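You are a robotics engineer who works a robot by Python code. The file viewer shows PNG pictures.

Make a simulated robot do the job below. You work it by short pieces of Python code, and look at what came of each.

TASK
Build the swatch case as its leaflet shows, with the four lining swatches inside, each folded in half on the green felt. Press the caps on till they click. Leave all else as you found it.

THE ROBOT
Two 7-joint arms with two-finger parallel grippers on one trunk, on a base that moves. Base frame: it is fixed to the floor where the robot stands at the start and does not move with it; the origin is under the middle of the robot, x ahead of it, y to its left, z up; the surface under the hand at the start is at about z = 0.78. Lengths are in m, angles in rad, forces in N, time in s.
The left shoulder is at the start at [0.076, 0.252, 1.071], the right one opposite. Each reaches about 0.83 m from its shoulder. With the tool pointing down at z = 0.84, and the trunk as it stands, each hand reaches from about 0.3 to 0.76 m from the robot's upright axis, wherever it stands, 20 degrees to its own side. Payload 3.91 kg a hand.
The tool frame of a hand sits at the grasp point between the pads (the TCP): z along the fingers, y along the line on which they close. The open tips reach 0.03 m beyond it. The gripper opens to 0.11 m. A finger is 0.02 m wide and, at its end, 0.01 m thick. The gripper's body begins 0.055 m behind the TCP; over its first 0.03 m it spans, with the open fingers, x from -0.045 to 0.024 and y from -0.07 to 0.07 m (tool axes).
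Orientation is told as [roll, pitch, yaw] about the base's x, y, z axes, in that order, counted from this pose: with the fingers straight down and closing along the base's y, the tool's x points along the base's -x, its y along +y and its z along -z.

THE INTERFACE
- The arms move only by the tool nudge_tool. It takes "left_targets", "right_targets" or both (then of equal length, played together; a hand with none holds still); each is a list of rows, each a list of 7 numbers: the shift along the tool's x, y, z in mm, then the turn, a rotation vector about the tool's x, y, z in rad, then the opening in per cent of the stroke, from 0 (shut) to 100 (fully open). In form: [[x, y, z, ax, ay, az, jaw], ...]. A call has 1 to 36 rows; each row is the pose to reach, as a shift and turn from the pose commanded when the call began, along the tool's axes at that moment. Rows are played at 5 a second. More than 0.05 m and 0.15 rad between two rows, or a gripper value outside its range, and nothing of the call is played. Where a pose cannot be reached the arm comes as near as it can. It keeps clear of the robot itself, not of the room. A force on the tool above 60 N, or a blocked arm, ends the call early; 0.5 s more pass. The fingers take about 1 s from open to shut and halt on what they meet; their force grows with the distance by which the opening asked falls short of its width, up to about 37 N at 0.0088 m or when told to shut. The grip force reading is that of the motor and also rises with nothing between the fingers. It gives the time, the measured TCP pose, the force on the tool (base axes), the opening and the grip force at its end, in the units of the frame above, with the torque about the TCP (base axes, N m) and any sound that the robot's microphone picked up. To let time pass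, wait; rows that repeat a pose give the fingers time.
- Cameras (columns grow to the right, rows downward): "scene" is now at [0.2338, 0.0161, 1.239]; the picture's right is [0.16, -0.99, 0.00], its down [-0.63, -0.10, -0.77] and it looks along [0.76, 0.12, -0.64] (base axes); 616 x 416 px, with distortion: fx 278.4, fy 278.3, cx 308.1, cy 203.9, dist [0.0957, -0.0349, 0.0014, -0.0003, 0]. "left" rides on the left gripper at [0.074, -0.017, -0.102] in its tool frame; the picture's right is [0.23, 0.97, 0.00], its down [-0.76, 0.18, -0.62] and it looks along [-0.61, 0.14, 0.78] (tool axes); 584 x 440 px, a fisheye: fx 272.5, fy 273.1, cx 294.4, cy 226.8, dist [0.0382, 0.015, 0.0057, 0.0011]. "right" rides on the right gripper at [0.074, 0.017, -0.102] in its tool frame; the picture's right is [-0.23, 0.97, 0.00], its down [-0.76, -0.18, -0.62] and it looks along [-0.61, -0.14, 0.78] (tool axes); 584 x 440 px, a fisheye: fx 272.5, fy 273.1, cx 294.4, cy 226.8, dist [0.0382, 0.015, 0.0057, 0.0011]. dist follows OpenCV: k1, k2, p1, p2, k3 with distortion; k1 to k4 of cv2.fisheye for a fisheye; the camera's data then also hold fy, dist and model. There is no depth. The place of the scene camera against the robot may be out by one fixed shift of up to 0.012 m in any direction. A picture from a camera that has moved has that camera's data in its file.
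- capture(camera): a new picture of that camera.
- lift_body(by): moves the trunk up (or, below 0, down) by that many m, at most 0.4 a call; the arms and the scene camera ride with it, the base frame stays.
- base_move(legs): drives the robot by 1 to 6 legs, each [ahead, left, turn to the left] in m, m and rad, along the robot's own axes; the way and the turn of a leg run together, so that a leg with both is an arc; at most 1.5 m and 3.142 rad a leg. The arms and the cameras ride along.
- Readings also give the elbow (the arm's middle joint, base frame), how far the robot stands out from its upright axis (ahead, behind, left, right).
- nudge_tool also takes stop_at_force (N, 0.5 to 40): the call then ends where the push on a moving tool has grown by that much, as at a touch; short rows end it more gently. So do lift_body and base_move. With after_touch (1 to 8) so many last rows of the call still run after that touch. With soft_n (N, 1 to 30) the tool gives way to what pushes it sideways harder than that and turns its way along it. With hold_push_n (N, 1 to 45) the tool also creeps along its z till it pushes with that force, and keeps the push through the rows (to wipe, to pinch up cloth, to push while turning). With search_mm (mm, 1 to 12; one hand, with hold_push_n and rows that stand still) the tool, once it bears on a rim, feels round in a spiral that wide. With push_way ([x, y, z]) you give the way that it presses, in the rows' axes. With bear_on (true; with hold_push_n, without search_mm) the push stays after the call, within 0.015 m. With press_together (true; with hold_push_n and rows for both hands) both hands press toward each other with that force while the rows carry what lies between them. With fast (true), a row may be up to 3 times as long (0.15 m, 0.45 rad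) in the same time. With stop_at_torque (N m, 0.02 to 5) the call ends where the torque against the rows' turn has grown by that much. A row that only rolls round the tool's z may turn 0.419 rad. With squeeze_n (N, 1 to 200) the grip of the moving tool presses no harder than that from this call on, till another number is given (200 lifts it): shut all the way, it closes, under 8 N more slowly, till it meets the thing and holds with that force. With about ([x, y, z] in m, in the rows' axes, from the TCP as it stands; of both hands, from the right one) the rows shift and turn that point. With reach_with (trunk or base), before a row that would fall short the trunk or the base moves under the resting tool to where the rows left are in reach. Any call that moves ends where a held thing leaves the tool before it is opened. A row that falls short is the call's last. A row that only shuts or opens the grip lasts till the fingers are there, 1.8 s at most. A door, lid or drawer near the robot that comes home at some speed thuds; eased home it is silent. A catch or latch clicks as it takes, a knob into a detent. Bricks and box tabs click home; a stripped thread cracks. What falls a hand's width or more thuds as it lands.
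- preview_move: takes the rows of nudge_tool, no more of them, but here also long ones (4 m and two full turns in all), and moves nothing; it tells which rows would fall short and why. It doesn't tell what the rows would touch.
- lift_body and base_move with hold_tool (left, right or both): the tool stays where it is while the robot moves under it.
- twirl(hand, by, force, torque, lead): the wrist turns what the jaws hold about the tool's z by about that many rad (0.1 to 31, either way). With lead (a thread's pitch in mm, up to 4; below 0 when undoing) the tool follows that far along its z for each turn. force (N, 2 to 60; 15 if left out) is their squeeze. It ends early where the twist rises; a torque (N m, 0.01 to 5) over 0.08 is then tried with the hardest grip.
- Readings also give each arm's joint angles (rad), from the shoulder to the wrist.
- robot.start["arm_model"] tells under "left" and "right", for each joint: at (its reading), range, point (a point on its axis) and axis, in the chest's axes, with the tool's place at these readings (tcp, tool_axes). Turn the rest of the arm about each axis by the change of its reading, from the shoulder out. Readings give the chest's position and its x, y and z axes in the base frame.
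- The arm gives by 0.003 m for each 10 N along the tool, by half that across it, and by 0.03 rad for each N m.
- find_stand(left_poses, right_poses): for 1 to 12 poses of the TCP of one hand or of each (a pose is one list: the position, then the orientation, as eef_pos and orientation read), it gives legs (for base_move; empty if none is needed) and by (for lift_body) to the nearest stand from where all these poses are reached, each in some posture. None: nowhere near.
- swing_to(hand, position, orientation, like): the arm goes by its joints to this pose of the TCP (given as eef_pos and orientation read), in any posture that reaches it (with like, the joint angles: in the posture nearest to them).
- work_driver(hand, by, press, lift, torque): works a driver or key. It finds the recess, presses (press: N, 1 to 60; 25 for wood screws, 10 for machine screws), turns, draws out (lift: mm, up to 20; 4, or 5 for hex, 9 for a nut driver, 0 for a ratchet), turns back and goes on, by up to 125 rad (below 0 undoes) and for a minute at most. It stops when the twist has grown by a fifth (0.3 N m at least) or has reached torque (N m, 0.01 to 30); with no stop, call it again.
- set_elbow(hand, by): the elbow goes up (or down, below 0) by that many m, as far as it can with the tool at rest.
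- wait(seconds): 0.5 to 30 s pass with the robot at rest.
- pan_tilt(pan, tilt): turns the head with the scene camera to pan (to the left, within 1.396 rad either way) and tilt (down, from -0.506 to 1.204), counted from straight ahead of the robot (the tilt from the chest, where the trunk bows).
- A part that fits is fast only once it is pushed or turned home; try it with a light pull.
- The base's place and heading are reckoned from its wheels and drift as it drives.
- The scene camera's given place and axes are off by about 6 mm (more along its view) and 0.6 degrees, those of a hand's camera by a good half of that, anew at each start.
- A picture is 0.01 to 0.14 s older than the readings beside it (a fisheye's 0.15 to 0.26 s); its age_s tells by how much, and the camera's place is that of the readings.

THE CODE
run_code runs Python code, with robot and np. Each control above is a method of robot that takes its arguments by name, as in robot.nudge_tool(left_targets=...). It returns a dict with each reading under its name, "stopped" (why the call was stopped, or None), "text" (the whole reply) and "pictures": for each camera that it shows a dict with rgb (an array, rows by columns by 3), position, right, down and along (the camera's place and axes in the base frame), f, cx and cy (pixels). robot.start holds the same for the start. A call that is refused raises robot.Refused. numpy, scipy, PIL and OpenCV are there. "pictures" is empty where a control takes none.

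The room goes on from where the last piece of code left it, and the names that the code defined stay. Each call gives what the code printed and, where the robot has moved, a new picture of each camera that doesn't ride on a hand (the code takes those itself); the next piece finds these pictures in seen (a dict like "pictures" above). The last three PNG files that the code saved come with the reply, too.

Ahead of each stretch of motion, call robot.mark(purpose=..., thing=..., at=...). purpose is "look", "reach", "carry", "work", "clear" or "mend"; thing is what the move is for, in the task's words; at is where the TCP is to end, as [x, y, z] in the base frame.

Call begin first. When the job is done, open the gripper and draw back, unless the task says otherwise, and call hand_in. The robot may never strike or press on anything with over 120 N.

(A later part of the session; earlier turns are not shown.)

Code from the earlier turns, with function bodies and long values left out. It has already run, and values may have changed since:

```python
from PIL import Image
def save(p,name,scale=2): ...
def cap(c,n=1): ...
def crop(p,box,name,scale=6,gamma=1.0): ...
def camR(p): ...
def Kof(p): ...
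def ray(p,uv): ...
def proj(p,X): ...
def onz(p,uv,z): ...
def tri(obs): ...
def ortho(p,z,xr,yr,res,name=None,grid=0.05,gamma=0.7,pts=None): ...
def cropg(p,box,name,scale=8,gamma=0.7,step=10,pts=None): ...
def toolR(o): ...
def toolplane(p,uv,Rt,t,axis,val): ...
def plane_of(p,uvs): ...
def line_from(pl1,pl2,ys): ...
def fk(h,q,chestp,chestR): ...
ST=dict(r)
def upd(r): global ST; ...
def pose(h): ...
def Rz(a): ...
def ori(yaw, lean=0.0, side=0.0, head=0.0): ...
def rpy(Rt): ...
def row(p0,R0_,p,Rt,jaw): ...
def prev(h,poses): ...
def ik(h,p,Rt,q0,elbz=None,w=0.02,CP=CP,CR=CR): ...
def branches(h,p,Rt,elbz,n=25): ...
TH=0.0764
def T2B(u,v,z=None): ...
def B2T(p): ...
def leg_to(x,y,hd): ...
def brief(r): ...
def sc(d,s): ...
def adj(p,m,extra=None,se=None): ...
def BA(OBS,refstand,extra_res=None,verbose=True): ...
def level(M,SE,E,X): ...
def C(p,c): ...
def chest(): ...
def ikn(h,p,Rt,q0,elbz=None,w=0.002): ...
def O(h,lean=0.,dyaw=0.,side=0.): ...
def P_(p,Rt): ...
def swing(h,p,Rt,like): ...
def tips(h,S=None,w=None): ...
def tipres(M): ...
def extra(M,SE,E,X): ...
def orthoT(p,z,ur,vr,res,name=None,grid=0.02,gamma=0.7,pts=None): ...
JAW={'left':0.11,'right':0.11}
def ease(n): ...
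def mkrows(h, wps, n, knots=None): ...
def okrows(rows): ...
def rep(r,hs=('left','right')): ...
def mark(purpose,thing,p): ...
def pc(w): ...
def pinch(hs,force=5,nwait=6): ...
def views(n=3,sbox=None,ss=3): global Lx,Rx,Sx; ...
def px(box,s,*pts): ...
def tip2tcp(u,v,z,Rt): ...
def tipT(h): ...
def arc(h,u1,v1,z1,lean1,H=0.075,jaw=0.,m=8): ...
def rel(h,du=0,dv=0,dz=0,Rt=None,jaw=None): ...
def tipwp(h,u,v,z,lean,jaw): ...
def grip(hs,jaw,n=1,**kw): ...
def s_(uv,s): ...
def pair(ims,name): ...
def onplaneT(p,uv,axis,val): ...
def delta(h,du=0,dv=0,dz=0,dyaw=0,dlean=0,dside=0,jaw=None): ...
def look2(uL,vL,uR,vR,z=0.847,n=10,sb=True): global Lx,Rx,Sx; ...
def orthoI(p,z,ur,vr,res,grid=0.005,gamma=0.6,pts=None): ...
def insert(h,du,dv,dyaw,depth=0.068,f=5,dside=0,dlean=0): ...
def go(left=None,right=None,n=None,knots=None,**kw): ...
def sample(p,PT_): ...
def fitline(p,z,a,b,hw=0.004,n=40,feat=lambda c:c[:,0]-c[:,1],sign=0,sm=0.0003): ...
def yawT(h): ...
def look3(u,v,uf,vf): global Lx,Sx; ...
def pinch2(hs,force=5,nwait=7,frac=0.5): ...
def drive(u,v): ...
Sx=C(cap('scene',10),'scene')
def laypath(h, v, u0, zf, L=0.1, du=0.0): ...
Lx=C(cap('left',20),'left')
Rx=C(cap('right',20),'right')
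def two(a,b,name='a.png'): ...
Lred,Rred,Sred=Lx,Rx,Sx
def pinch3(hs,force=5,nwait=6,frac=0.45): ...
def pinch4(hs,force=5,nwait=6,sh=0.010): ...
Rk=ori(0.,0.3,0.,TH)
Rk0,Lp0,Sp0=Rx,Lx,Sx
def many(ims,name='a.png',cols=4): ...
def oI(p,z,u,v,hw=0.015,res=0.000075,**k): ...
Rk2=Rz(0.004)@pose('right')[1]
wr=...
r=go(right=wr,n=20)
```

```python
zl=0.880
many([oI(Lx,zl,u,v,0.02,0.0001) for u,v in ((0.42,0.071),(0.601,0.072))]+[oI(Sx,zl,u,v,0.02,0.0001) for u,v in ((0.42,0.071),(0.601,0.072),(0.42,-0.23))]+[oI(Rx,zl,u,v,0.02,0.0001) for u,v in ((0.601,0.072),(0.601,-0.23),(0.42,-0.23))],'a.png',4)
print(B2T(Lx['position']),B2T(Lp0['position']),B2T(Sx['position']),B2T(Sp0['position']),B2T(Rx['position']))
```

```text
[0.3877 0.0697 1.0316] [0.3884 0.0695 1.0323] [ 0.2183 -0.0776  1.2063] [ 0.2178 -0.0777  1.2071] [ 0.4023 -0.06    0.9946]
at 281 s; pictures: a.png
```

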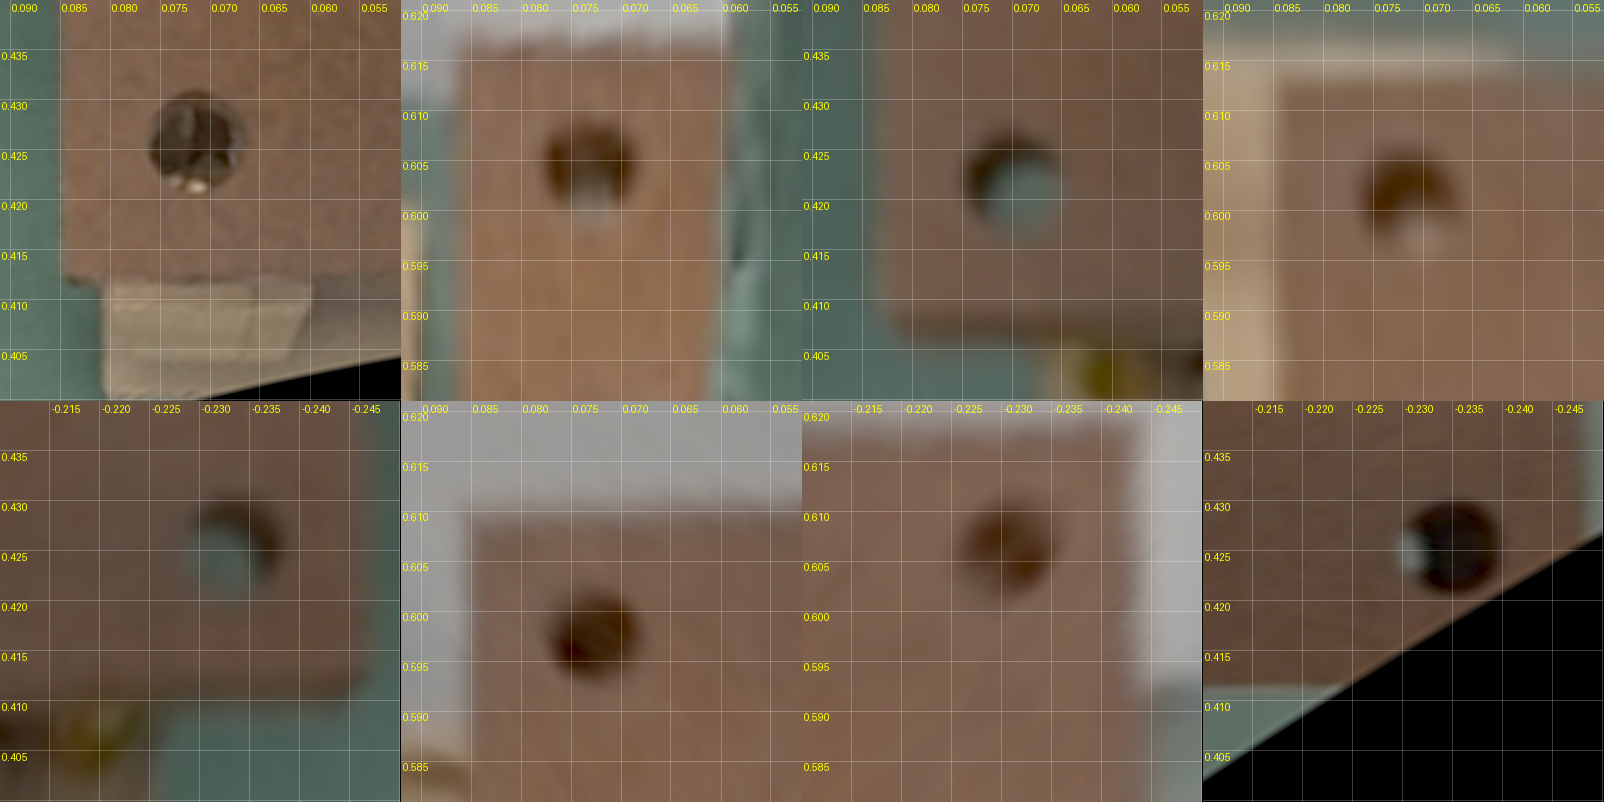

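```python
wr=[delta('right',-0.004,0.0022,-0.005,0.0055)]
mark('carry','lid',wr[-1][0])
p_before=pose('right')[0].copy()
r=go(right=wr,n=3)
upd(robot.wait(seconds=0.5))
print(B2T(pose('right')[0]-p_before))
views(5)
zl=0.8725
many([oI(Lx,zl,u,v,0.02,0.0001) for u,v in ((0.42,0.071),(0.601,0.072))]+[oI(Sx,zl,u,v,0.02,0.0001) for u,v in ((0.42,0.071),(0.601,0.072),(0.42,-0.23))]+[oI(Lx,0.8647,0.42,0.071,0.02,0.0001),oI(Lp0,0.8647,0.42,0.071,0.02,0.0001)],'c.png',4)
```

```text
right T [ 0.5036 -0.0762  0.9127] o [0.003, -0.3, 0.082] F [ 0.7 -0.3 -3. ] M [0.04 0.1  0.03] w 0.0268 g 37.1 q [ 2.17  0.23 -1.57  1.71 -1.82  1.54 -1.67]
right joints allow a turn about the tool's z of: [4.887, -1.222]
clock 282.3 stopped None
[-0.0041  0.0022 -0.0051]
at 283 s; pictures: scene, a.png, b.png, c.png
```

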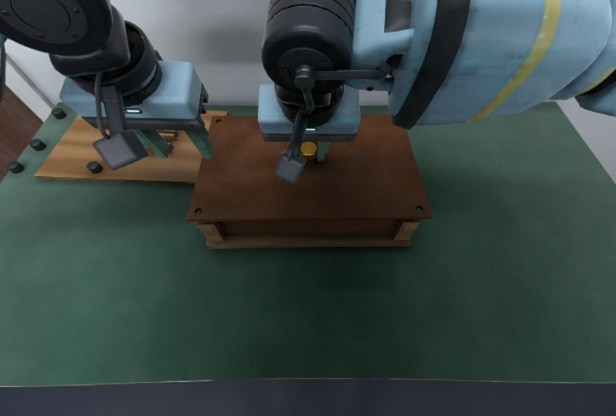

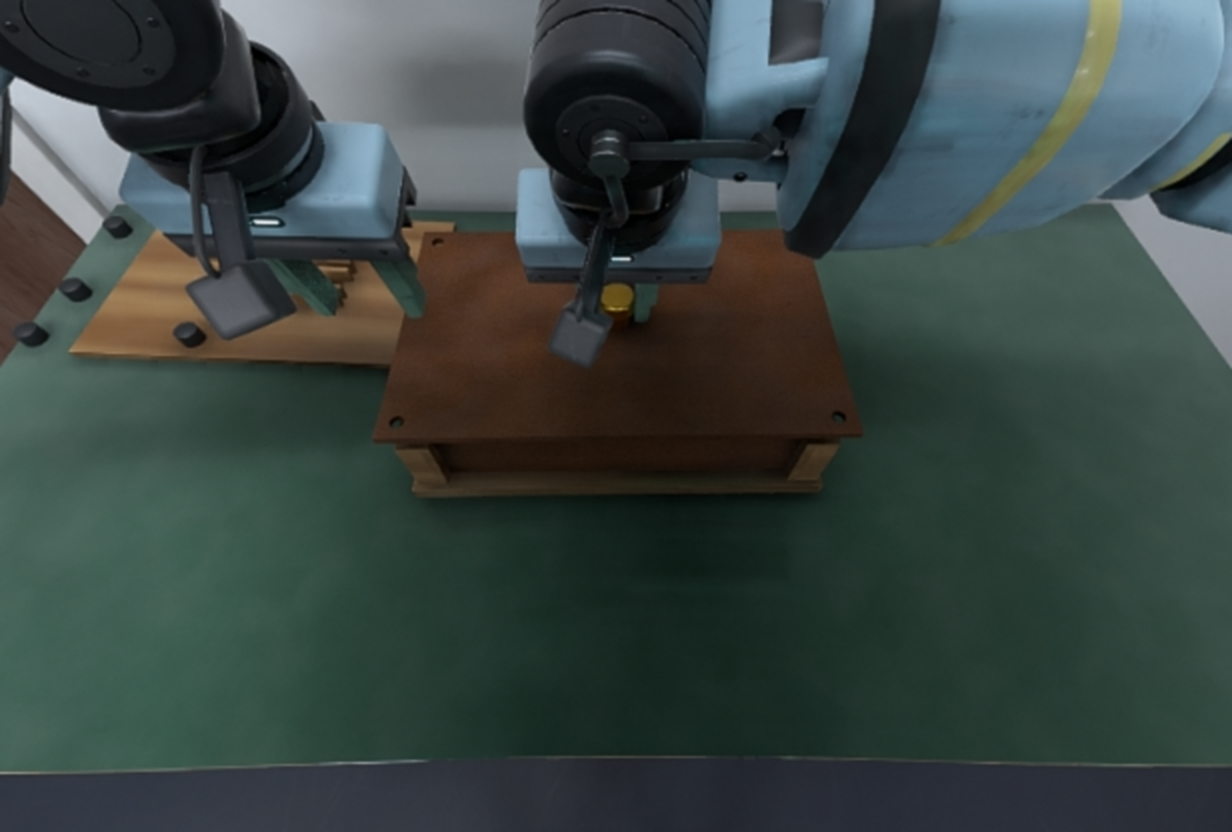

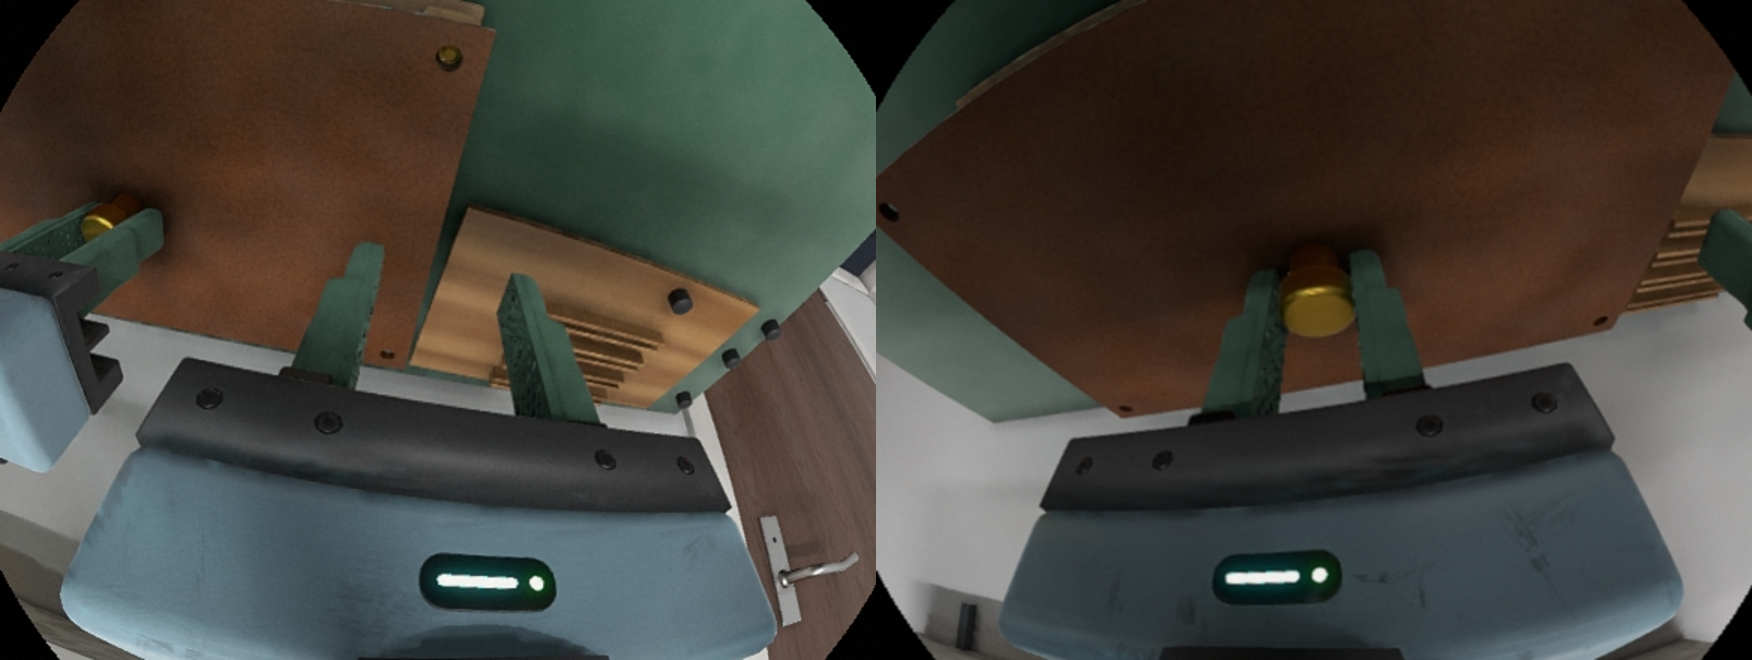

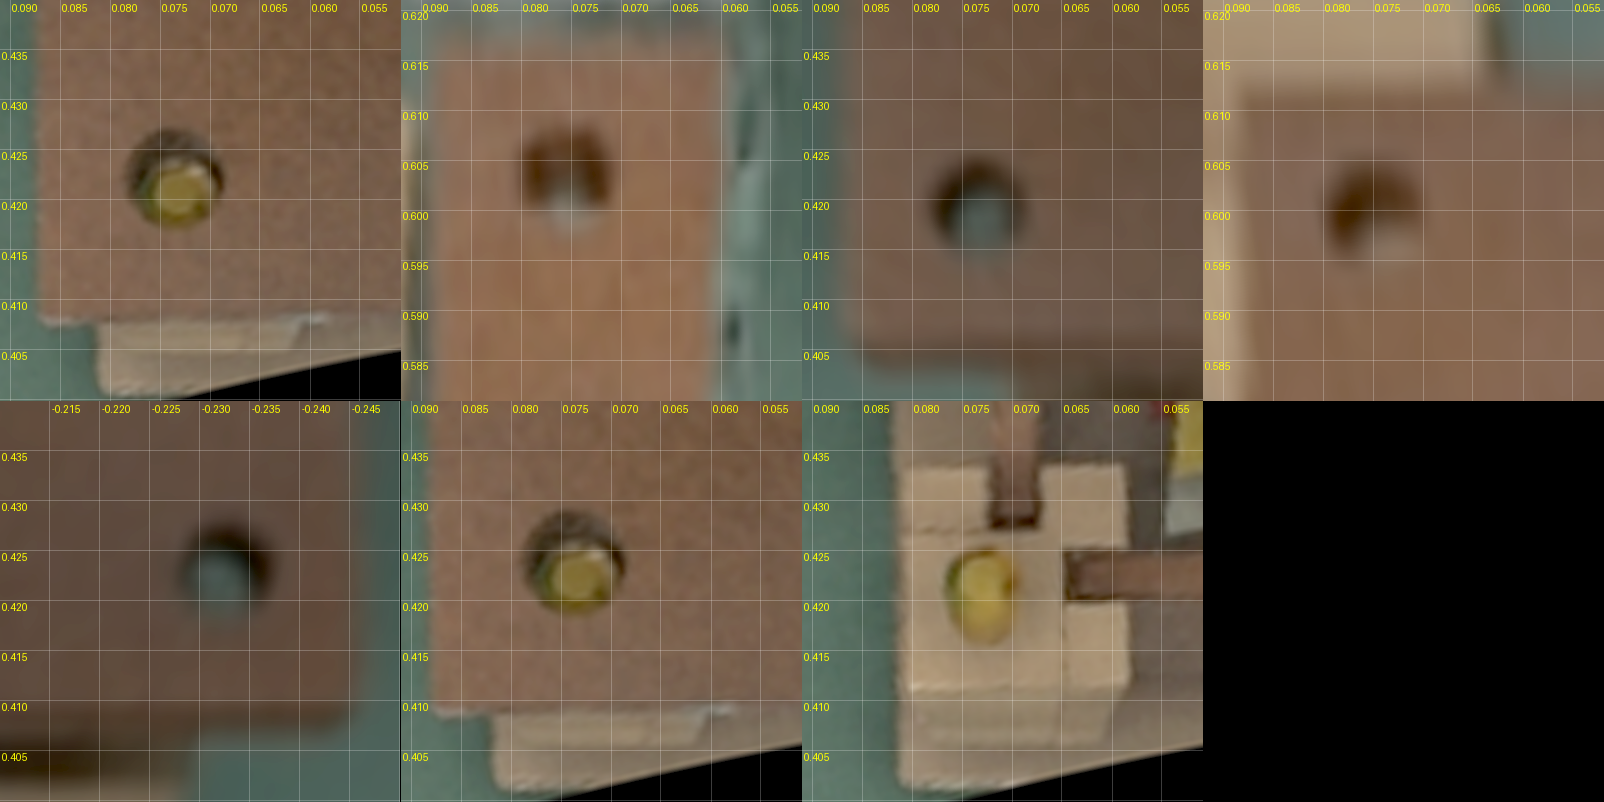

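```python
p0,R0_=pose('right'); rows=[]
for z in (0.002,0.005,0.008,0.011,0.014,0.017,0.020,0.022,0.024,0.026):
    p,Rt,j=delta('right',0,0.0002,-z,0.003); rows.append([float(x) for x in row(p0,R0_,p,Rt,j)])
mark('carry','lid',p0+np.array([0,0,-0.022]))
r=upd(robot.nudge_tool(right_targets=rows,stop_at_force=5)); rep(r,['right'])
print(B2T(pose('right')[0]-p0))
views(3)
```

```text
right T [ 0.504  -0.076   0.8941] o [0.005, -0.3, 0.091] F [ 0.4  0.1 -2.1] M [0.1  0.05 0.03] w 0.0268 g 37.0 q [ 2.14  0.23 -1.6   1.71 -1.85  1.51 -1.67]
right joints allow a turn about the tool's z of: [4.887, -1.396]
stopped in row 9 (right hand): the force on the tool changed by as much as was asked; the commanded pose now lies on the row's line, as far along as the tool got
clock 285.2 stopped stopped in row 9 (right hand): the force on the tool changed by as much as was asked; the commanded pose now lies on the row's line, as far along as the tool got
[ 0.0004  0.0002 -0.0186]
at 285 s; pictures: scene, a.png, b.png
```

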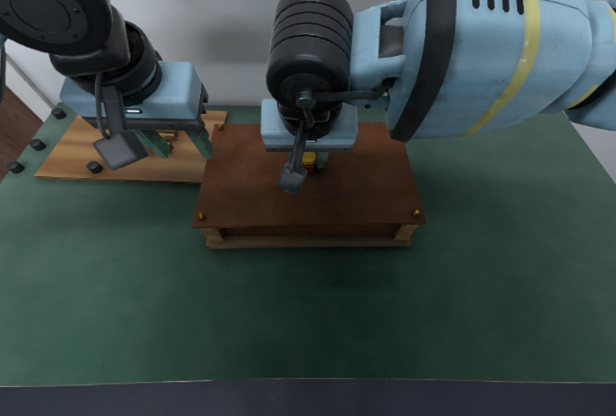

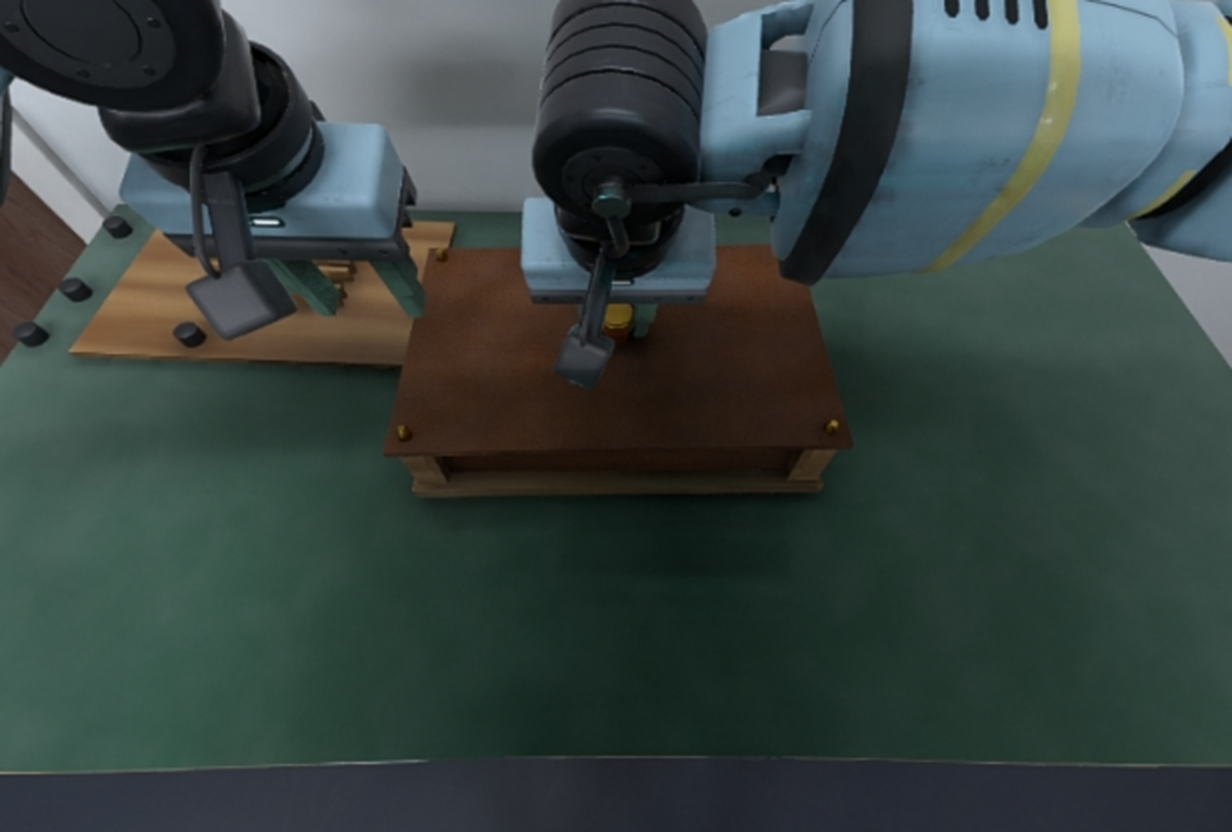

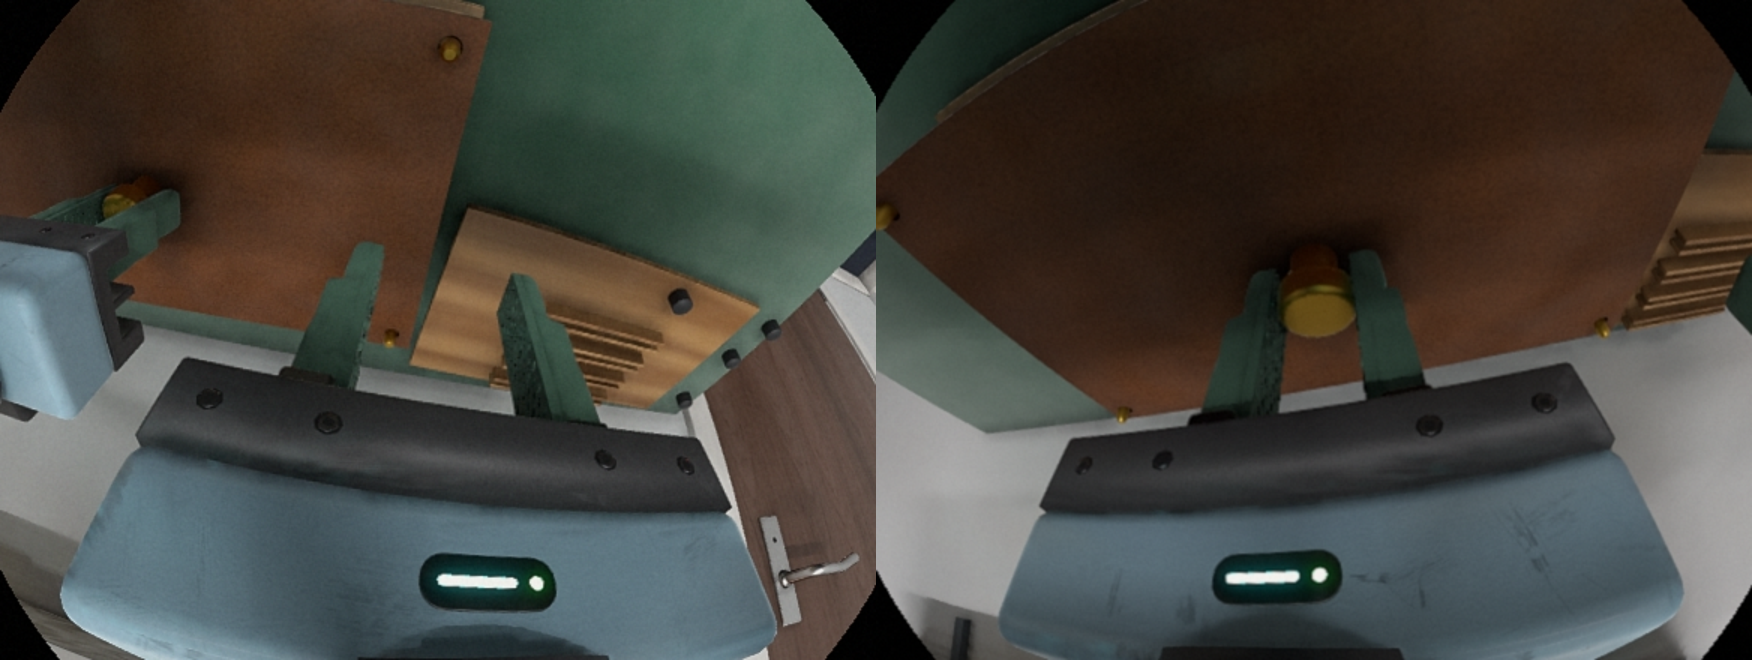

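```python
print('base',B2T([*ST['robot x, y, heading'][:2],0]),ST['robot x, y, heading'][2], 'chest',B2T(ST['chest position']))
for nm,s,l in (('D',(189,331),(679,302)),('A',(31,331),(771,331)),('B',(75,286),(730,360)),('C',(118,224),(684,402))):
    X,e=tri([(Sx,s_(s,2)),(Lx,s_(l,1.5))]); print(nm,B2T(X),e)
b0=B2T([*ST['robot x, y, heading'][:2],0])
def test(h,base,u,v,z,lean,hd):
    off=np.array([b0[0]-base[0],b0[1]-base[1]])
    p=T2B(u+off[0],v+off[1],z); Rt=ori(0,lean,0,TH+hd)
    q0=ST[h+'_joint angles']
    res=ikn(h,p,Rt,q0)
    return res
print(robot.start['arm_model']['right'])
```

```text
base [-0.0162 -0.0806  0.    ] 0.075 chest [ 0.0421 -0.0798  1.0864]
D [0.5705 0.3199 0.7878] [array([-0.3, -0.3]), array([-0.2, -0.4])]
A [0.5682 0.4539 0.7907] [array([-0.4, -0.8]), array([ 0., -1.])]
B [0.6255 0.4443 0.7892] [array([-0.1, -0.6]), array([ 0.2, -0.6])]
C [0.6923 0.4209 0.8074] [array([ 0.1, -0.2]), array([ 0.2, -0.2])]
{'at': [0.45291, 1.98776, 0.54384, 2.27451, -0.97529, 1.60658, -2.28917], 'range': [[-1.15192, 2.96706], [-0.40143, 2.56563], [-2.56563, 2.56563], [0.03491, 2.51327], [-2.86234, 2.86234], [-2.00713, 2.00713], [-3.00197, 3.00197]], 'point': [[0.02, -0.182, 0.0], [0.02, -0.252, 0.0], [0.0023, -0.3433, 0.0364], [-0.0221, -0.55, 0.1452], [0.0382, -0.493, 0.2058], [0.1517, -0.336, 0.284], [0.1804, -0.336, 0.237]], 'axis': [[0.0, -1.0, 0.0], [-0.8992, 0.0, -0.4376], [-0.1772, -0.9143, 0.3642], [-0.8076, 0.3466, 0.4772], [0.5435, 0.7514, 0.3742], [-0.6425, 0.6593, -0.3906], [0.5203, 0.0011, -0.854]], 'slides': [False, False, False, False, False, False, False], 'tcp': [0.2506, -0.3358, 0.1217], 'tool_axes': [[-0.854, 0.0014, -0.5203], [0.0006, 1.0, 0.0017], [0.5203, 0.0011, -0.854]]}
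at 285 s; pictures: none, as the robot has not moved
```

```python
def tt(h,base,name,u,v,z,lean,hd):
    q,err,el=test(h,base,u,v,z,lean,hd)
    off=np.array([b0[0]-base[0],b0[1]-base[1],0])
    print(h,base,name,'lean',lean,'hd',hd,'err %.4f'%err,'q',q.round(2),'elbow',(B2T(el)-off).round(2))
CAPS={'A':(0.570,0.463),'B':(0.624,0.451),'C':(0.713,0.452),'D':(0.577,0.316)}
PINS={'NL':(0.422,0.073),'FL':(0.603,0.076),'NR':(0.426,-0.231),'FR':(0.607,-0.228)}
for base in ((0.03,0.27),(0.03,0.32)):
    for z in (0.805,0.87):
        tt('right',base,'A',*CAPS['A'],z,0.3,0.5); tt('right',base,'A',*CAPS['A'],z,0.3,0.); tt('left',base,'C',*CAPS['C'],z,0.4,0.)
for base in ((0.01,0.12),):
    for z in (0.81,0.88):
        tt('right',base,'D',*CAPS['D'],z,0.3,0.5); tt('left',base,'B',*CAPS['B'],z,0.3,0.)
    for z in (0.88,0.93):
        tt('right',base,'NR',*PINS['NR'],z,0.3,0); tt('right',base,'FR',*PINS['FR'],z,0.3,0); tt('left',base,'NL',*PINS['NL'],z,0.3,0); tt('left',base,'FL',*PINS['FL'],z,0.4,0)
# door casing from the red stand
two(cropg(Sred,(190,0,290,160),None,5),cropg(Lred,(340,20,584,220),None,4))
```

```text
right (0.03, 0.27) A lean 0.3 hd 0.5 err 0.0000 q [ 1.97 -0.32 -1.67  0.96 -1.88  1.24 -2.3 ] elbow [0.41 0.15 1.03]
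right (0.03, 0.27) A lean 0.3 hd 0.0 err 0.0045 q [ 1.9  -0.38 -1.57  0.9  -2.07  1.41 -1.83] elbow [0.4  0.17 1.01]
left (0.03, 0.27) C lean 0.4 hd 0.0 err 0.0000 q [ 1.97  0.49 -1.62  1.3   1.16 -1.16  0.91] elbow [0.41 0.65 1.03]
right (0.03, 0.27) A lean 0.3 hd 0.5 err 0.0000 q [ 2.07 -0.31 -1.59  1.01 -1.82  1.34 -2.3 ] elbow [0.41 0.15 1.06]
right (0.03, 0.27) A lean 0.3 hd 0.0 err 0.0028 q [ 2.06 -0.38 -1.57  0.92 -1.92  1.46 -1.82] elbow [0.4  0.17 1.06]
left (0.03, 0.27) C lean 0.4 hd 0.0 err 0.0000 q [ 2.06  0.51 -1.58  1.34  1.22 -1.27  0.89] elbow [0.41 0.66 1.06]
right (0.03, 0.32) A lean 0.3 hd 0.5 err 0.0000 q [ 1.99 -0.14 -1.68  1.2  -1.9   1.25 -2.23] elbow [0.43 0.15 1.03]
right (0.03, 0.32) A lean 0.3 hd 0.0 err 0.0000 q [ 1.99 -0.23 -1.69  1.11 -1.95  1.38 -1.74] elbow [0.42 0.17 1.03]
left (0.03, 0.32) C lean 0.4 hd 0.0 err 0.0000 q [ 1.97  0.38 -1.63  1.25  1.15 -1.18  0.97] elbow [0.42 0.67 1.03]
right (0.03, 0.32) A lean 0.3 hd 0.5 err 0.0000 q [ 2.08 -0.13 -1.6   1.24 -1.83  1.35 -2.24] elbow [0.43 0.14 1.06]
right (0.03, 0.32) A lean 0.3 hd 0.0 err 0.0000 q [ 2.09 -0.22 -1.62  1.16 -1.87  1.47 -1.75] elbow [0.42 0.17 1.07]
left (0.03, 0.32) C lean 0.4 hd 0.0 err 0.0000 q [ 2.07  0.4  -1.59  1.29  1.21 -1.28  0.95] elbow [0.42 0.67 1.06]
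right (0.01, 0.12) D lean 0.3 hd 0.5 err 0.0006 q [ 1.93 -0.38 -1.57  0.77 -1.94  1.26 -2.45] elbow [0.38 0.02 1.02]
left (0.01, 0.12) B lean 0.3 hd 0.0 err 0.0000 q [ 1.96  0.91 -1.59  1.57  1.27 -1.19  0.72] elbow [0.31 0.62 1.04]
right (0.01, 0.12) D lean 0.3 hd 0.5 err 0.0000 q [ 2.08 -0.37 -1.57  0.82 -1.8   1.33 -2.43] elbow [0.38 0.02 1.07]
left (0.01, 0.12) B lean 0.3 hd 0.0 err 0.0000 q [ 2.06  0.93 -1.53  1.6   1.34 -1.33  0.7 ] elbow [0.31 0.62 1.06]
right (0.01, 0.12) NR lean 0.3 hd 0 err 0.0000 q [ 2.12  1.43 -1.62  2.35 -1.85  1.35 -2.19] elbow [ 0.16 -0.46  1.07]
right (0.01, 0.12) FR lean 0.3 hd 0 err 0.0000 q [ 2.1   0.99 -1.59  1.66 -1.77  1.31 -2.45] elbow [ 0.29 -0.39  1.07]
left (0.01, 0.12) NL lean 0.3 hd 0 err 0.0000 q [ 2.08  0.11 -1.58  1.95  1.24 -1.66  1.83] elbow [0.42 0.38 1.06]
left (0.01, 0.12) FL lean 0.4 hd 0 err 0.0000 q [ 2.1   0.07 -1.61  1.37  1.17 -1.43  1.34] elbow [0.42 0.36 1.07]
right (0.01, 0.12) NR lean 0.3 hd 0 err 0.0000 q [ 2.2   1.43 -1.53  2.35 -1.71  1.47 -2.22] elbow [ 0.16 -0.46  1.08]
right (0.01, 0.12) FR lean 0.3 hd 0 err 0.0000 q [ 2.17  0.99 -1.53  1.66 -1.72  1.41 -2.47] elbow [ 0.29 -0.39  1.09]
left (0.01, 0.12) NL lean 0.3 hd 0 err 0.0000 q [ 2.18  0.1  -1.52  1.94  1.36 -1.68  1.82] elbow [0.42 0.38 1.1 ]
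left (0.01, 0.12) FL lean 0.4 hd 0 err 0.0000 q [ 2.18  0.07 -1.56  1.37  1.24 -1.49  1.32] elbow [0.42 0.36 1.1 ]
at 285 s; pictures: a.png
```

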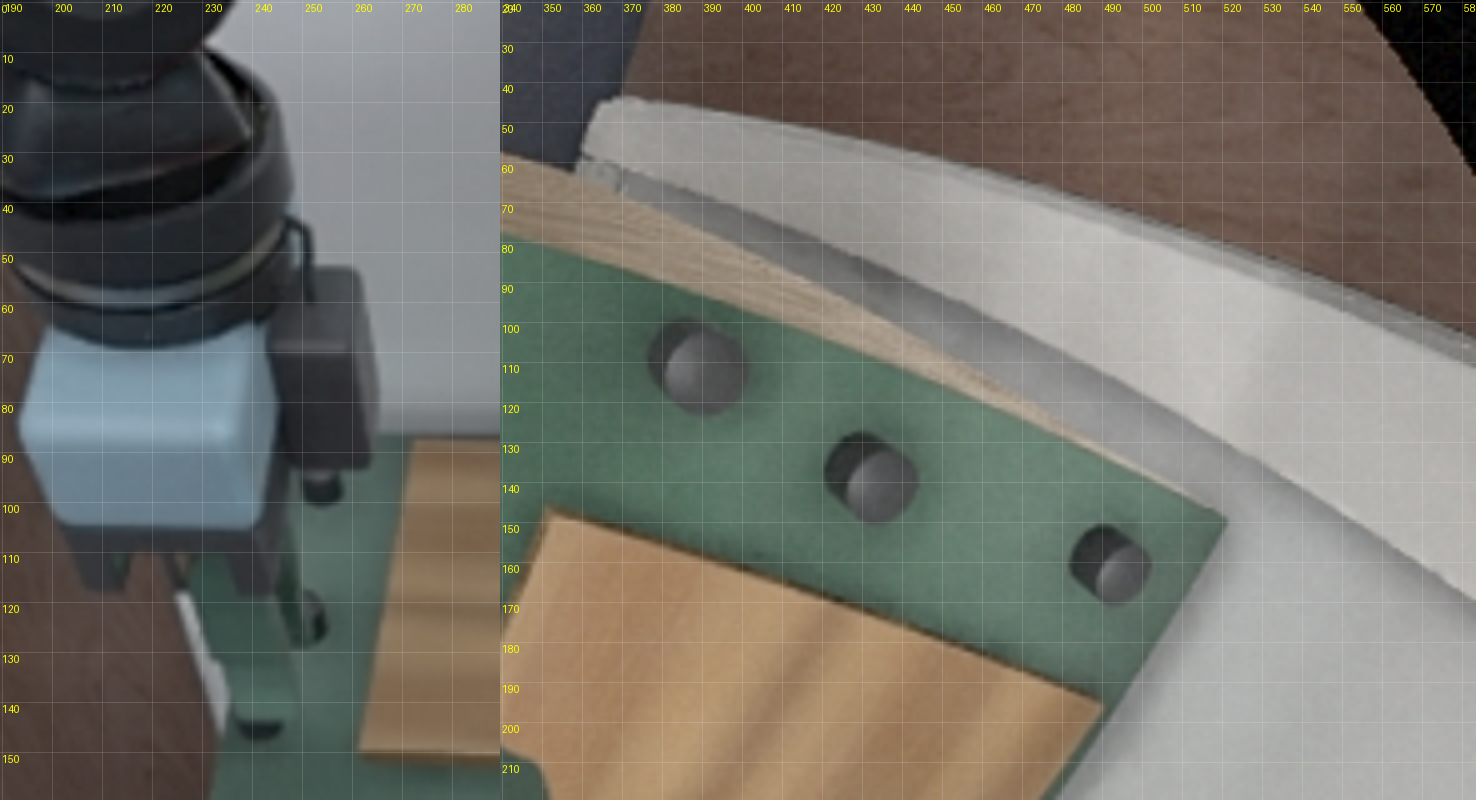

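```python
S1=(0.03,0.33)
off=np.array([b0[0]-S1[0],b0[1]-S1[1]])
RR=ori(0,0.3,0,TH); RL=ori(0,0.4,0,TH)
print(prev('right',[(T2B(CAPS['A'][0]+off[0],CAPS['A'][1]+off[1],0.92),RR),(T2B(CAPS['A'][0]+off[0]-0.006,CAPS['A'][1]+off[1],0.81),RR)])['text'])
p,Rn=pose('right'); t=B2T(p)
wr=[(T2B(t[0],t[1],t[2]-0.0012),Rn,0.),(T2B(t[0],t[1],t[2]-0.0012),Rn,0.042),(T2B(t[0]-0.006,t[1],0.922),RR,0.042),(T2B(CAPS['A'][0]+off[0]-0.003,CAPS['A'][1]+off[1],0.922),RR,0.04)]
rows=[[float(x) for x in row(p,Rn,*wr[0])],[float(x) for x in row(p,Rn,*wr[1])],[float(x) for x in row(p,Rn,*wr[1])]]
mark('clear','lid',wr[2][0])
r=upd(robot.nudge_tool(right_targets=rows)); JAW['right']=0.042; rep(r,['right'])
views(3)
```

```text
right hand would fall short: row 1, 2 (row 1: the arm would meet the other arm; short by 0.059 m and 0.0 rad; the last pose is in reach with the trunk moved by 0.1 m; with reach_with the robot looks for a place from which the rows are in reach)
right T [ 0.5039 -0.076   0.8931] o [0.005, -0.3, 0.091] F [0.4 0.2 0.4] M [-0.    0.07  0.01] w 0.0419 g 0.1 q [ 2.14  0.23 -1.6   1.71 -1.85  1.51 -1.67]
left_mean force: [0.04, 0.18, -0.13]
right_mean force: [0.41, 0.14, 0.34]
right joints allow a turn about the tool's z of: [4.887, -1.396]
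clock 286.4 stopped None
at 286 s; pictures: scene, a.png, b.png
```

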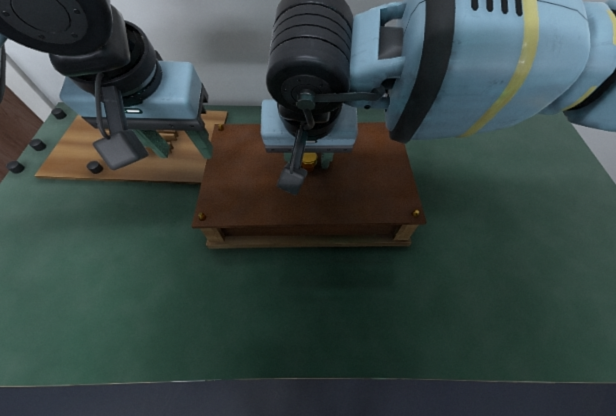

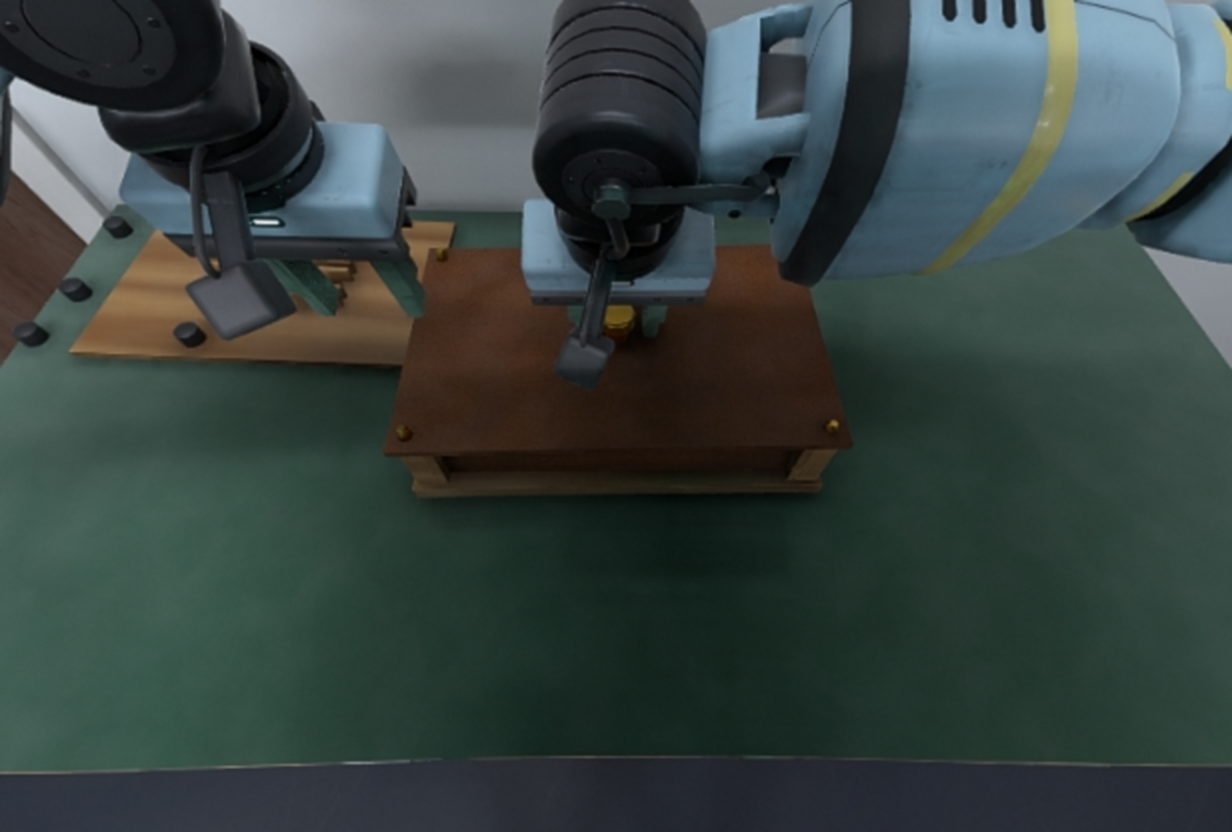

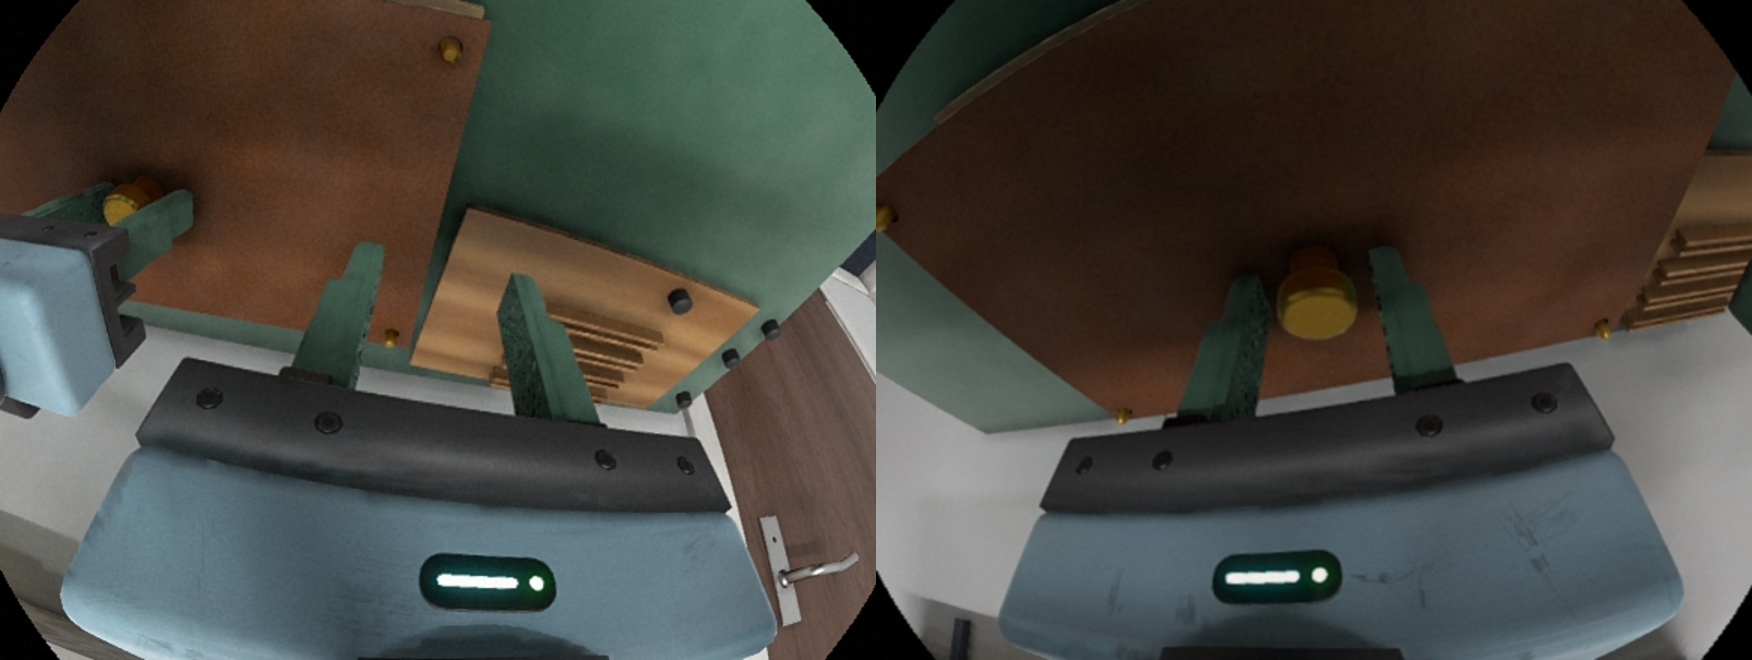

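```python
t=B2T(pose('right')[0]); tl=B2T(pose('left')[0])
uA=CAPS['A'][0]+off[0]-0.003; vA=CAPS['A'][1]+off[1]
wr=[(T2B(t[0]-0.003,t[1]+0.002,0.922),RR,0.042),(T2B(uA,vA,0.925),RR,0.038)]
wl=[(T2B(tl[0],tl[1]+0.035,0.947),ori(0,0.27,0,TH),0.046),(T2B(0.50,vA+0.19,0.94),RL,0.038)]
# preview of the later descent, with both arms
args={}
for h,ws in (('left',wl+[wl[-1]]),('right',wr+[(T2B(uA-0.003,vA,0.808),RR,0.038)])):
    p0,R0_=pose(h); args[h+'_targets']=[[float(x) for x in row(p0,R0_,*w_)] for w_ in ws]
pv=robot.preview_move(**args)['text']; print(pv)
if 'every row' in pv:
    mark('reach','caps',T2B(CAPS['A'][0],CAPS['A'][1],0.925))
    r=go(left=wl,right=wr,n=9,knots=[0,0.33,1])
    if r is not None:
        r=drive(S1[0],S1[1])
        views(5)
```

```text
every row is in reach
left T [0.5    0.2423 0.9398] o [0.0, -0.4, 0.073] F [ 0.3  0.1 -0.2] M [ 0.01  0.01 -0.03] w 0.0373 g 0.2 q [ 2.12  1.17 -1.45  2.08  1.32 -1.43  0.92]
right T [0.5205 0.0527 0.925 ] o [-0.005, -0.3, 0.075] F [0.9 0.  0.5] M [-0.    0.12  0.01] w 0.0389 g 0.1 q [ 2.18 -0.18 -1.56  1.21 -1.8   1.54 -1.75]
left joints allow a turn about the tool's z of: [3.84, -2.094]
right joints allow a turn about the tool's z of: [4.887, -1.222]
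clock 288.8 stopped None
left T [0.5366 0.6074 0.9398] o [0.0, -0.398, 0.077] F [ 0.1  0.1 -0.2] M [ 0.01 -0.01 -0.04] w 0.0373 g 0.0 q [ 2.12  1.17 -1.45  2.08  1.32 -1.43  0.92]
right T [0.5582 0.4183 0.9248] o [-0.003, -0.3, 0.078] F [0.7 0.2 0.3] M [-0.01  0.09  0.  ] w 0.0389 g 0.0 q [ 2.18 -0.18 -1.56  1.21 -1.8   1.54 -1.75]
stops so far: 1
stopped in leg 1: the robot was blocked (the scanner: something stands in the base's way); the commanded pose is now the measured one
clock 296.6 stopped stopped in leg 1: the robot was blocked (the scanner: something stands in the base's way); the commanded pose is now the measured one
base [0.0271 0.2868] 0.082
at 297 s; pictures: scene, a.png, b.png
```

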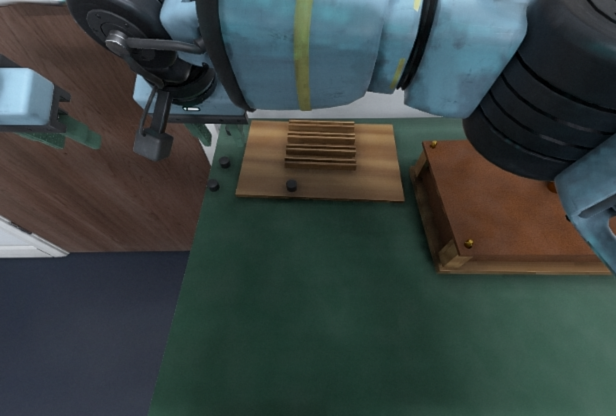

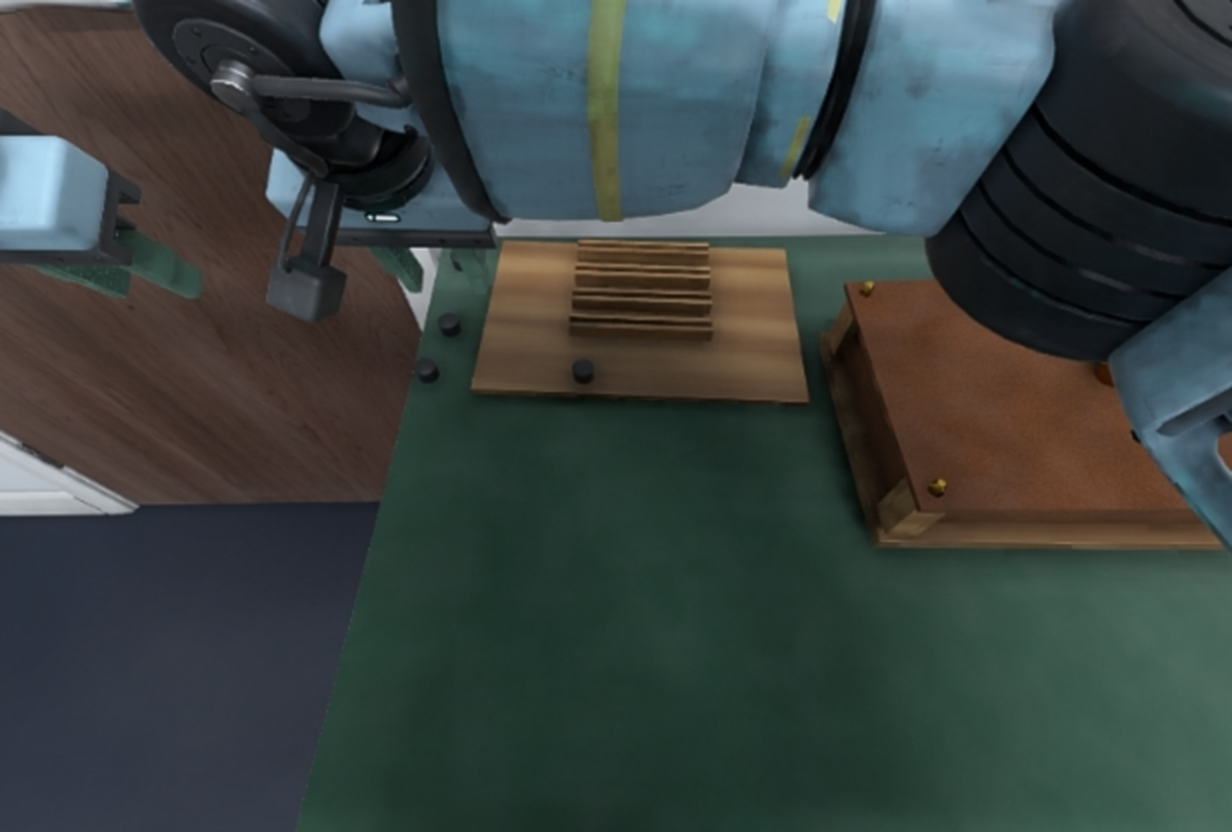

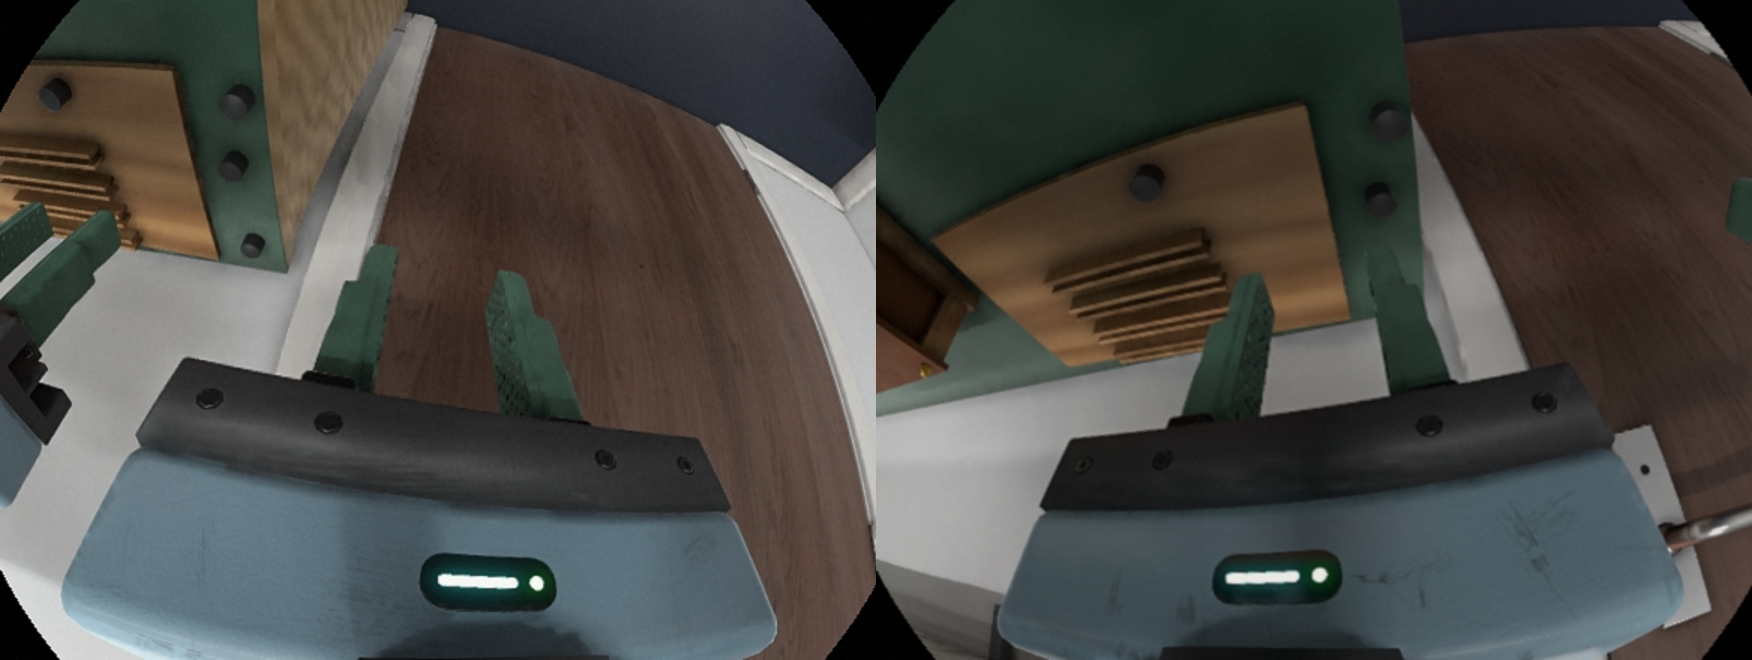

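```python
Rc1,Lc1,Sc1=Rx,Lx,Sx
zc=0.792
many([oI(Rx,zc,*CAPS[k],0.025,0.000125) for k in 'ABD']+[oI(Sx,zc,*CAPS['A'],0.025,0.000125)]+[oI(Lx,zc,*CAPS[k],0.025,0.000125) for k in 'ABCD'],'a.png',4)
print(B2T(Rx['position']),B2T(Lx['position']),B2T(Sx['position']))
```

```text
[0.4528 0.4377 1.0014] [0.4279 0.5891 1.0058] [0.256  0.2861 1.2071]
at 297 s; pictures: a.png
```

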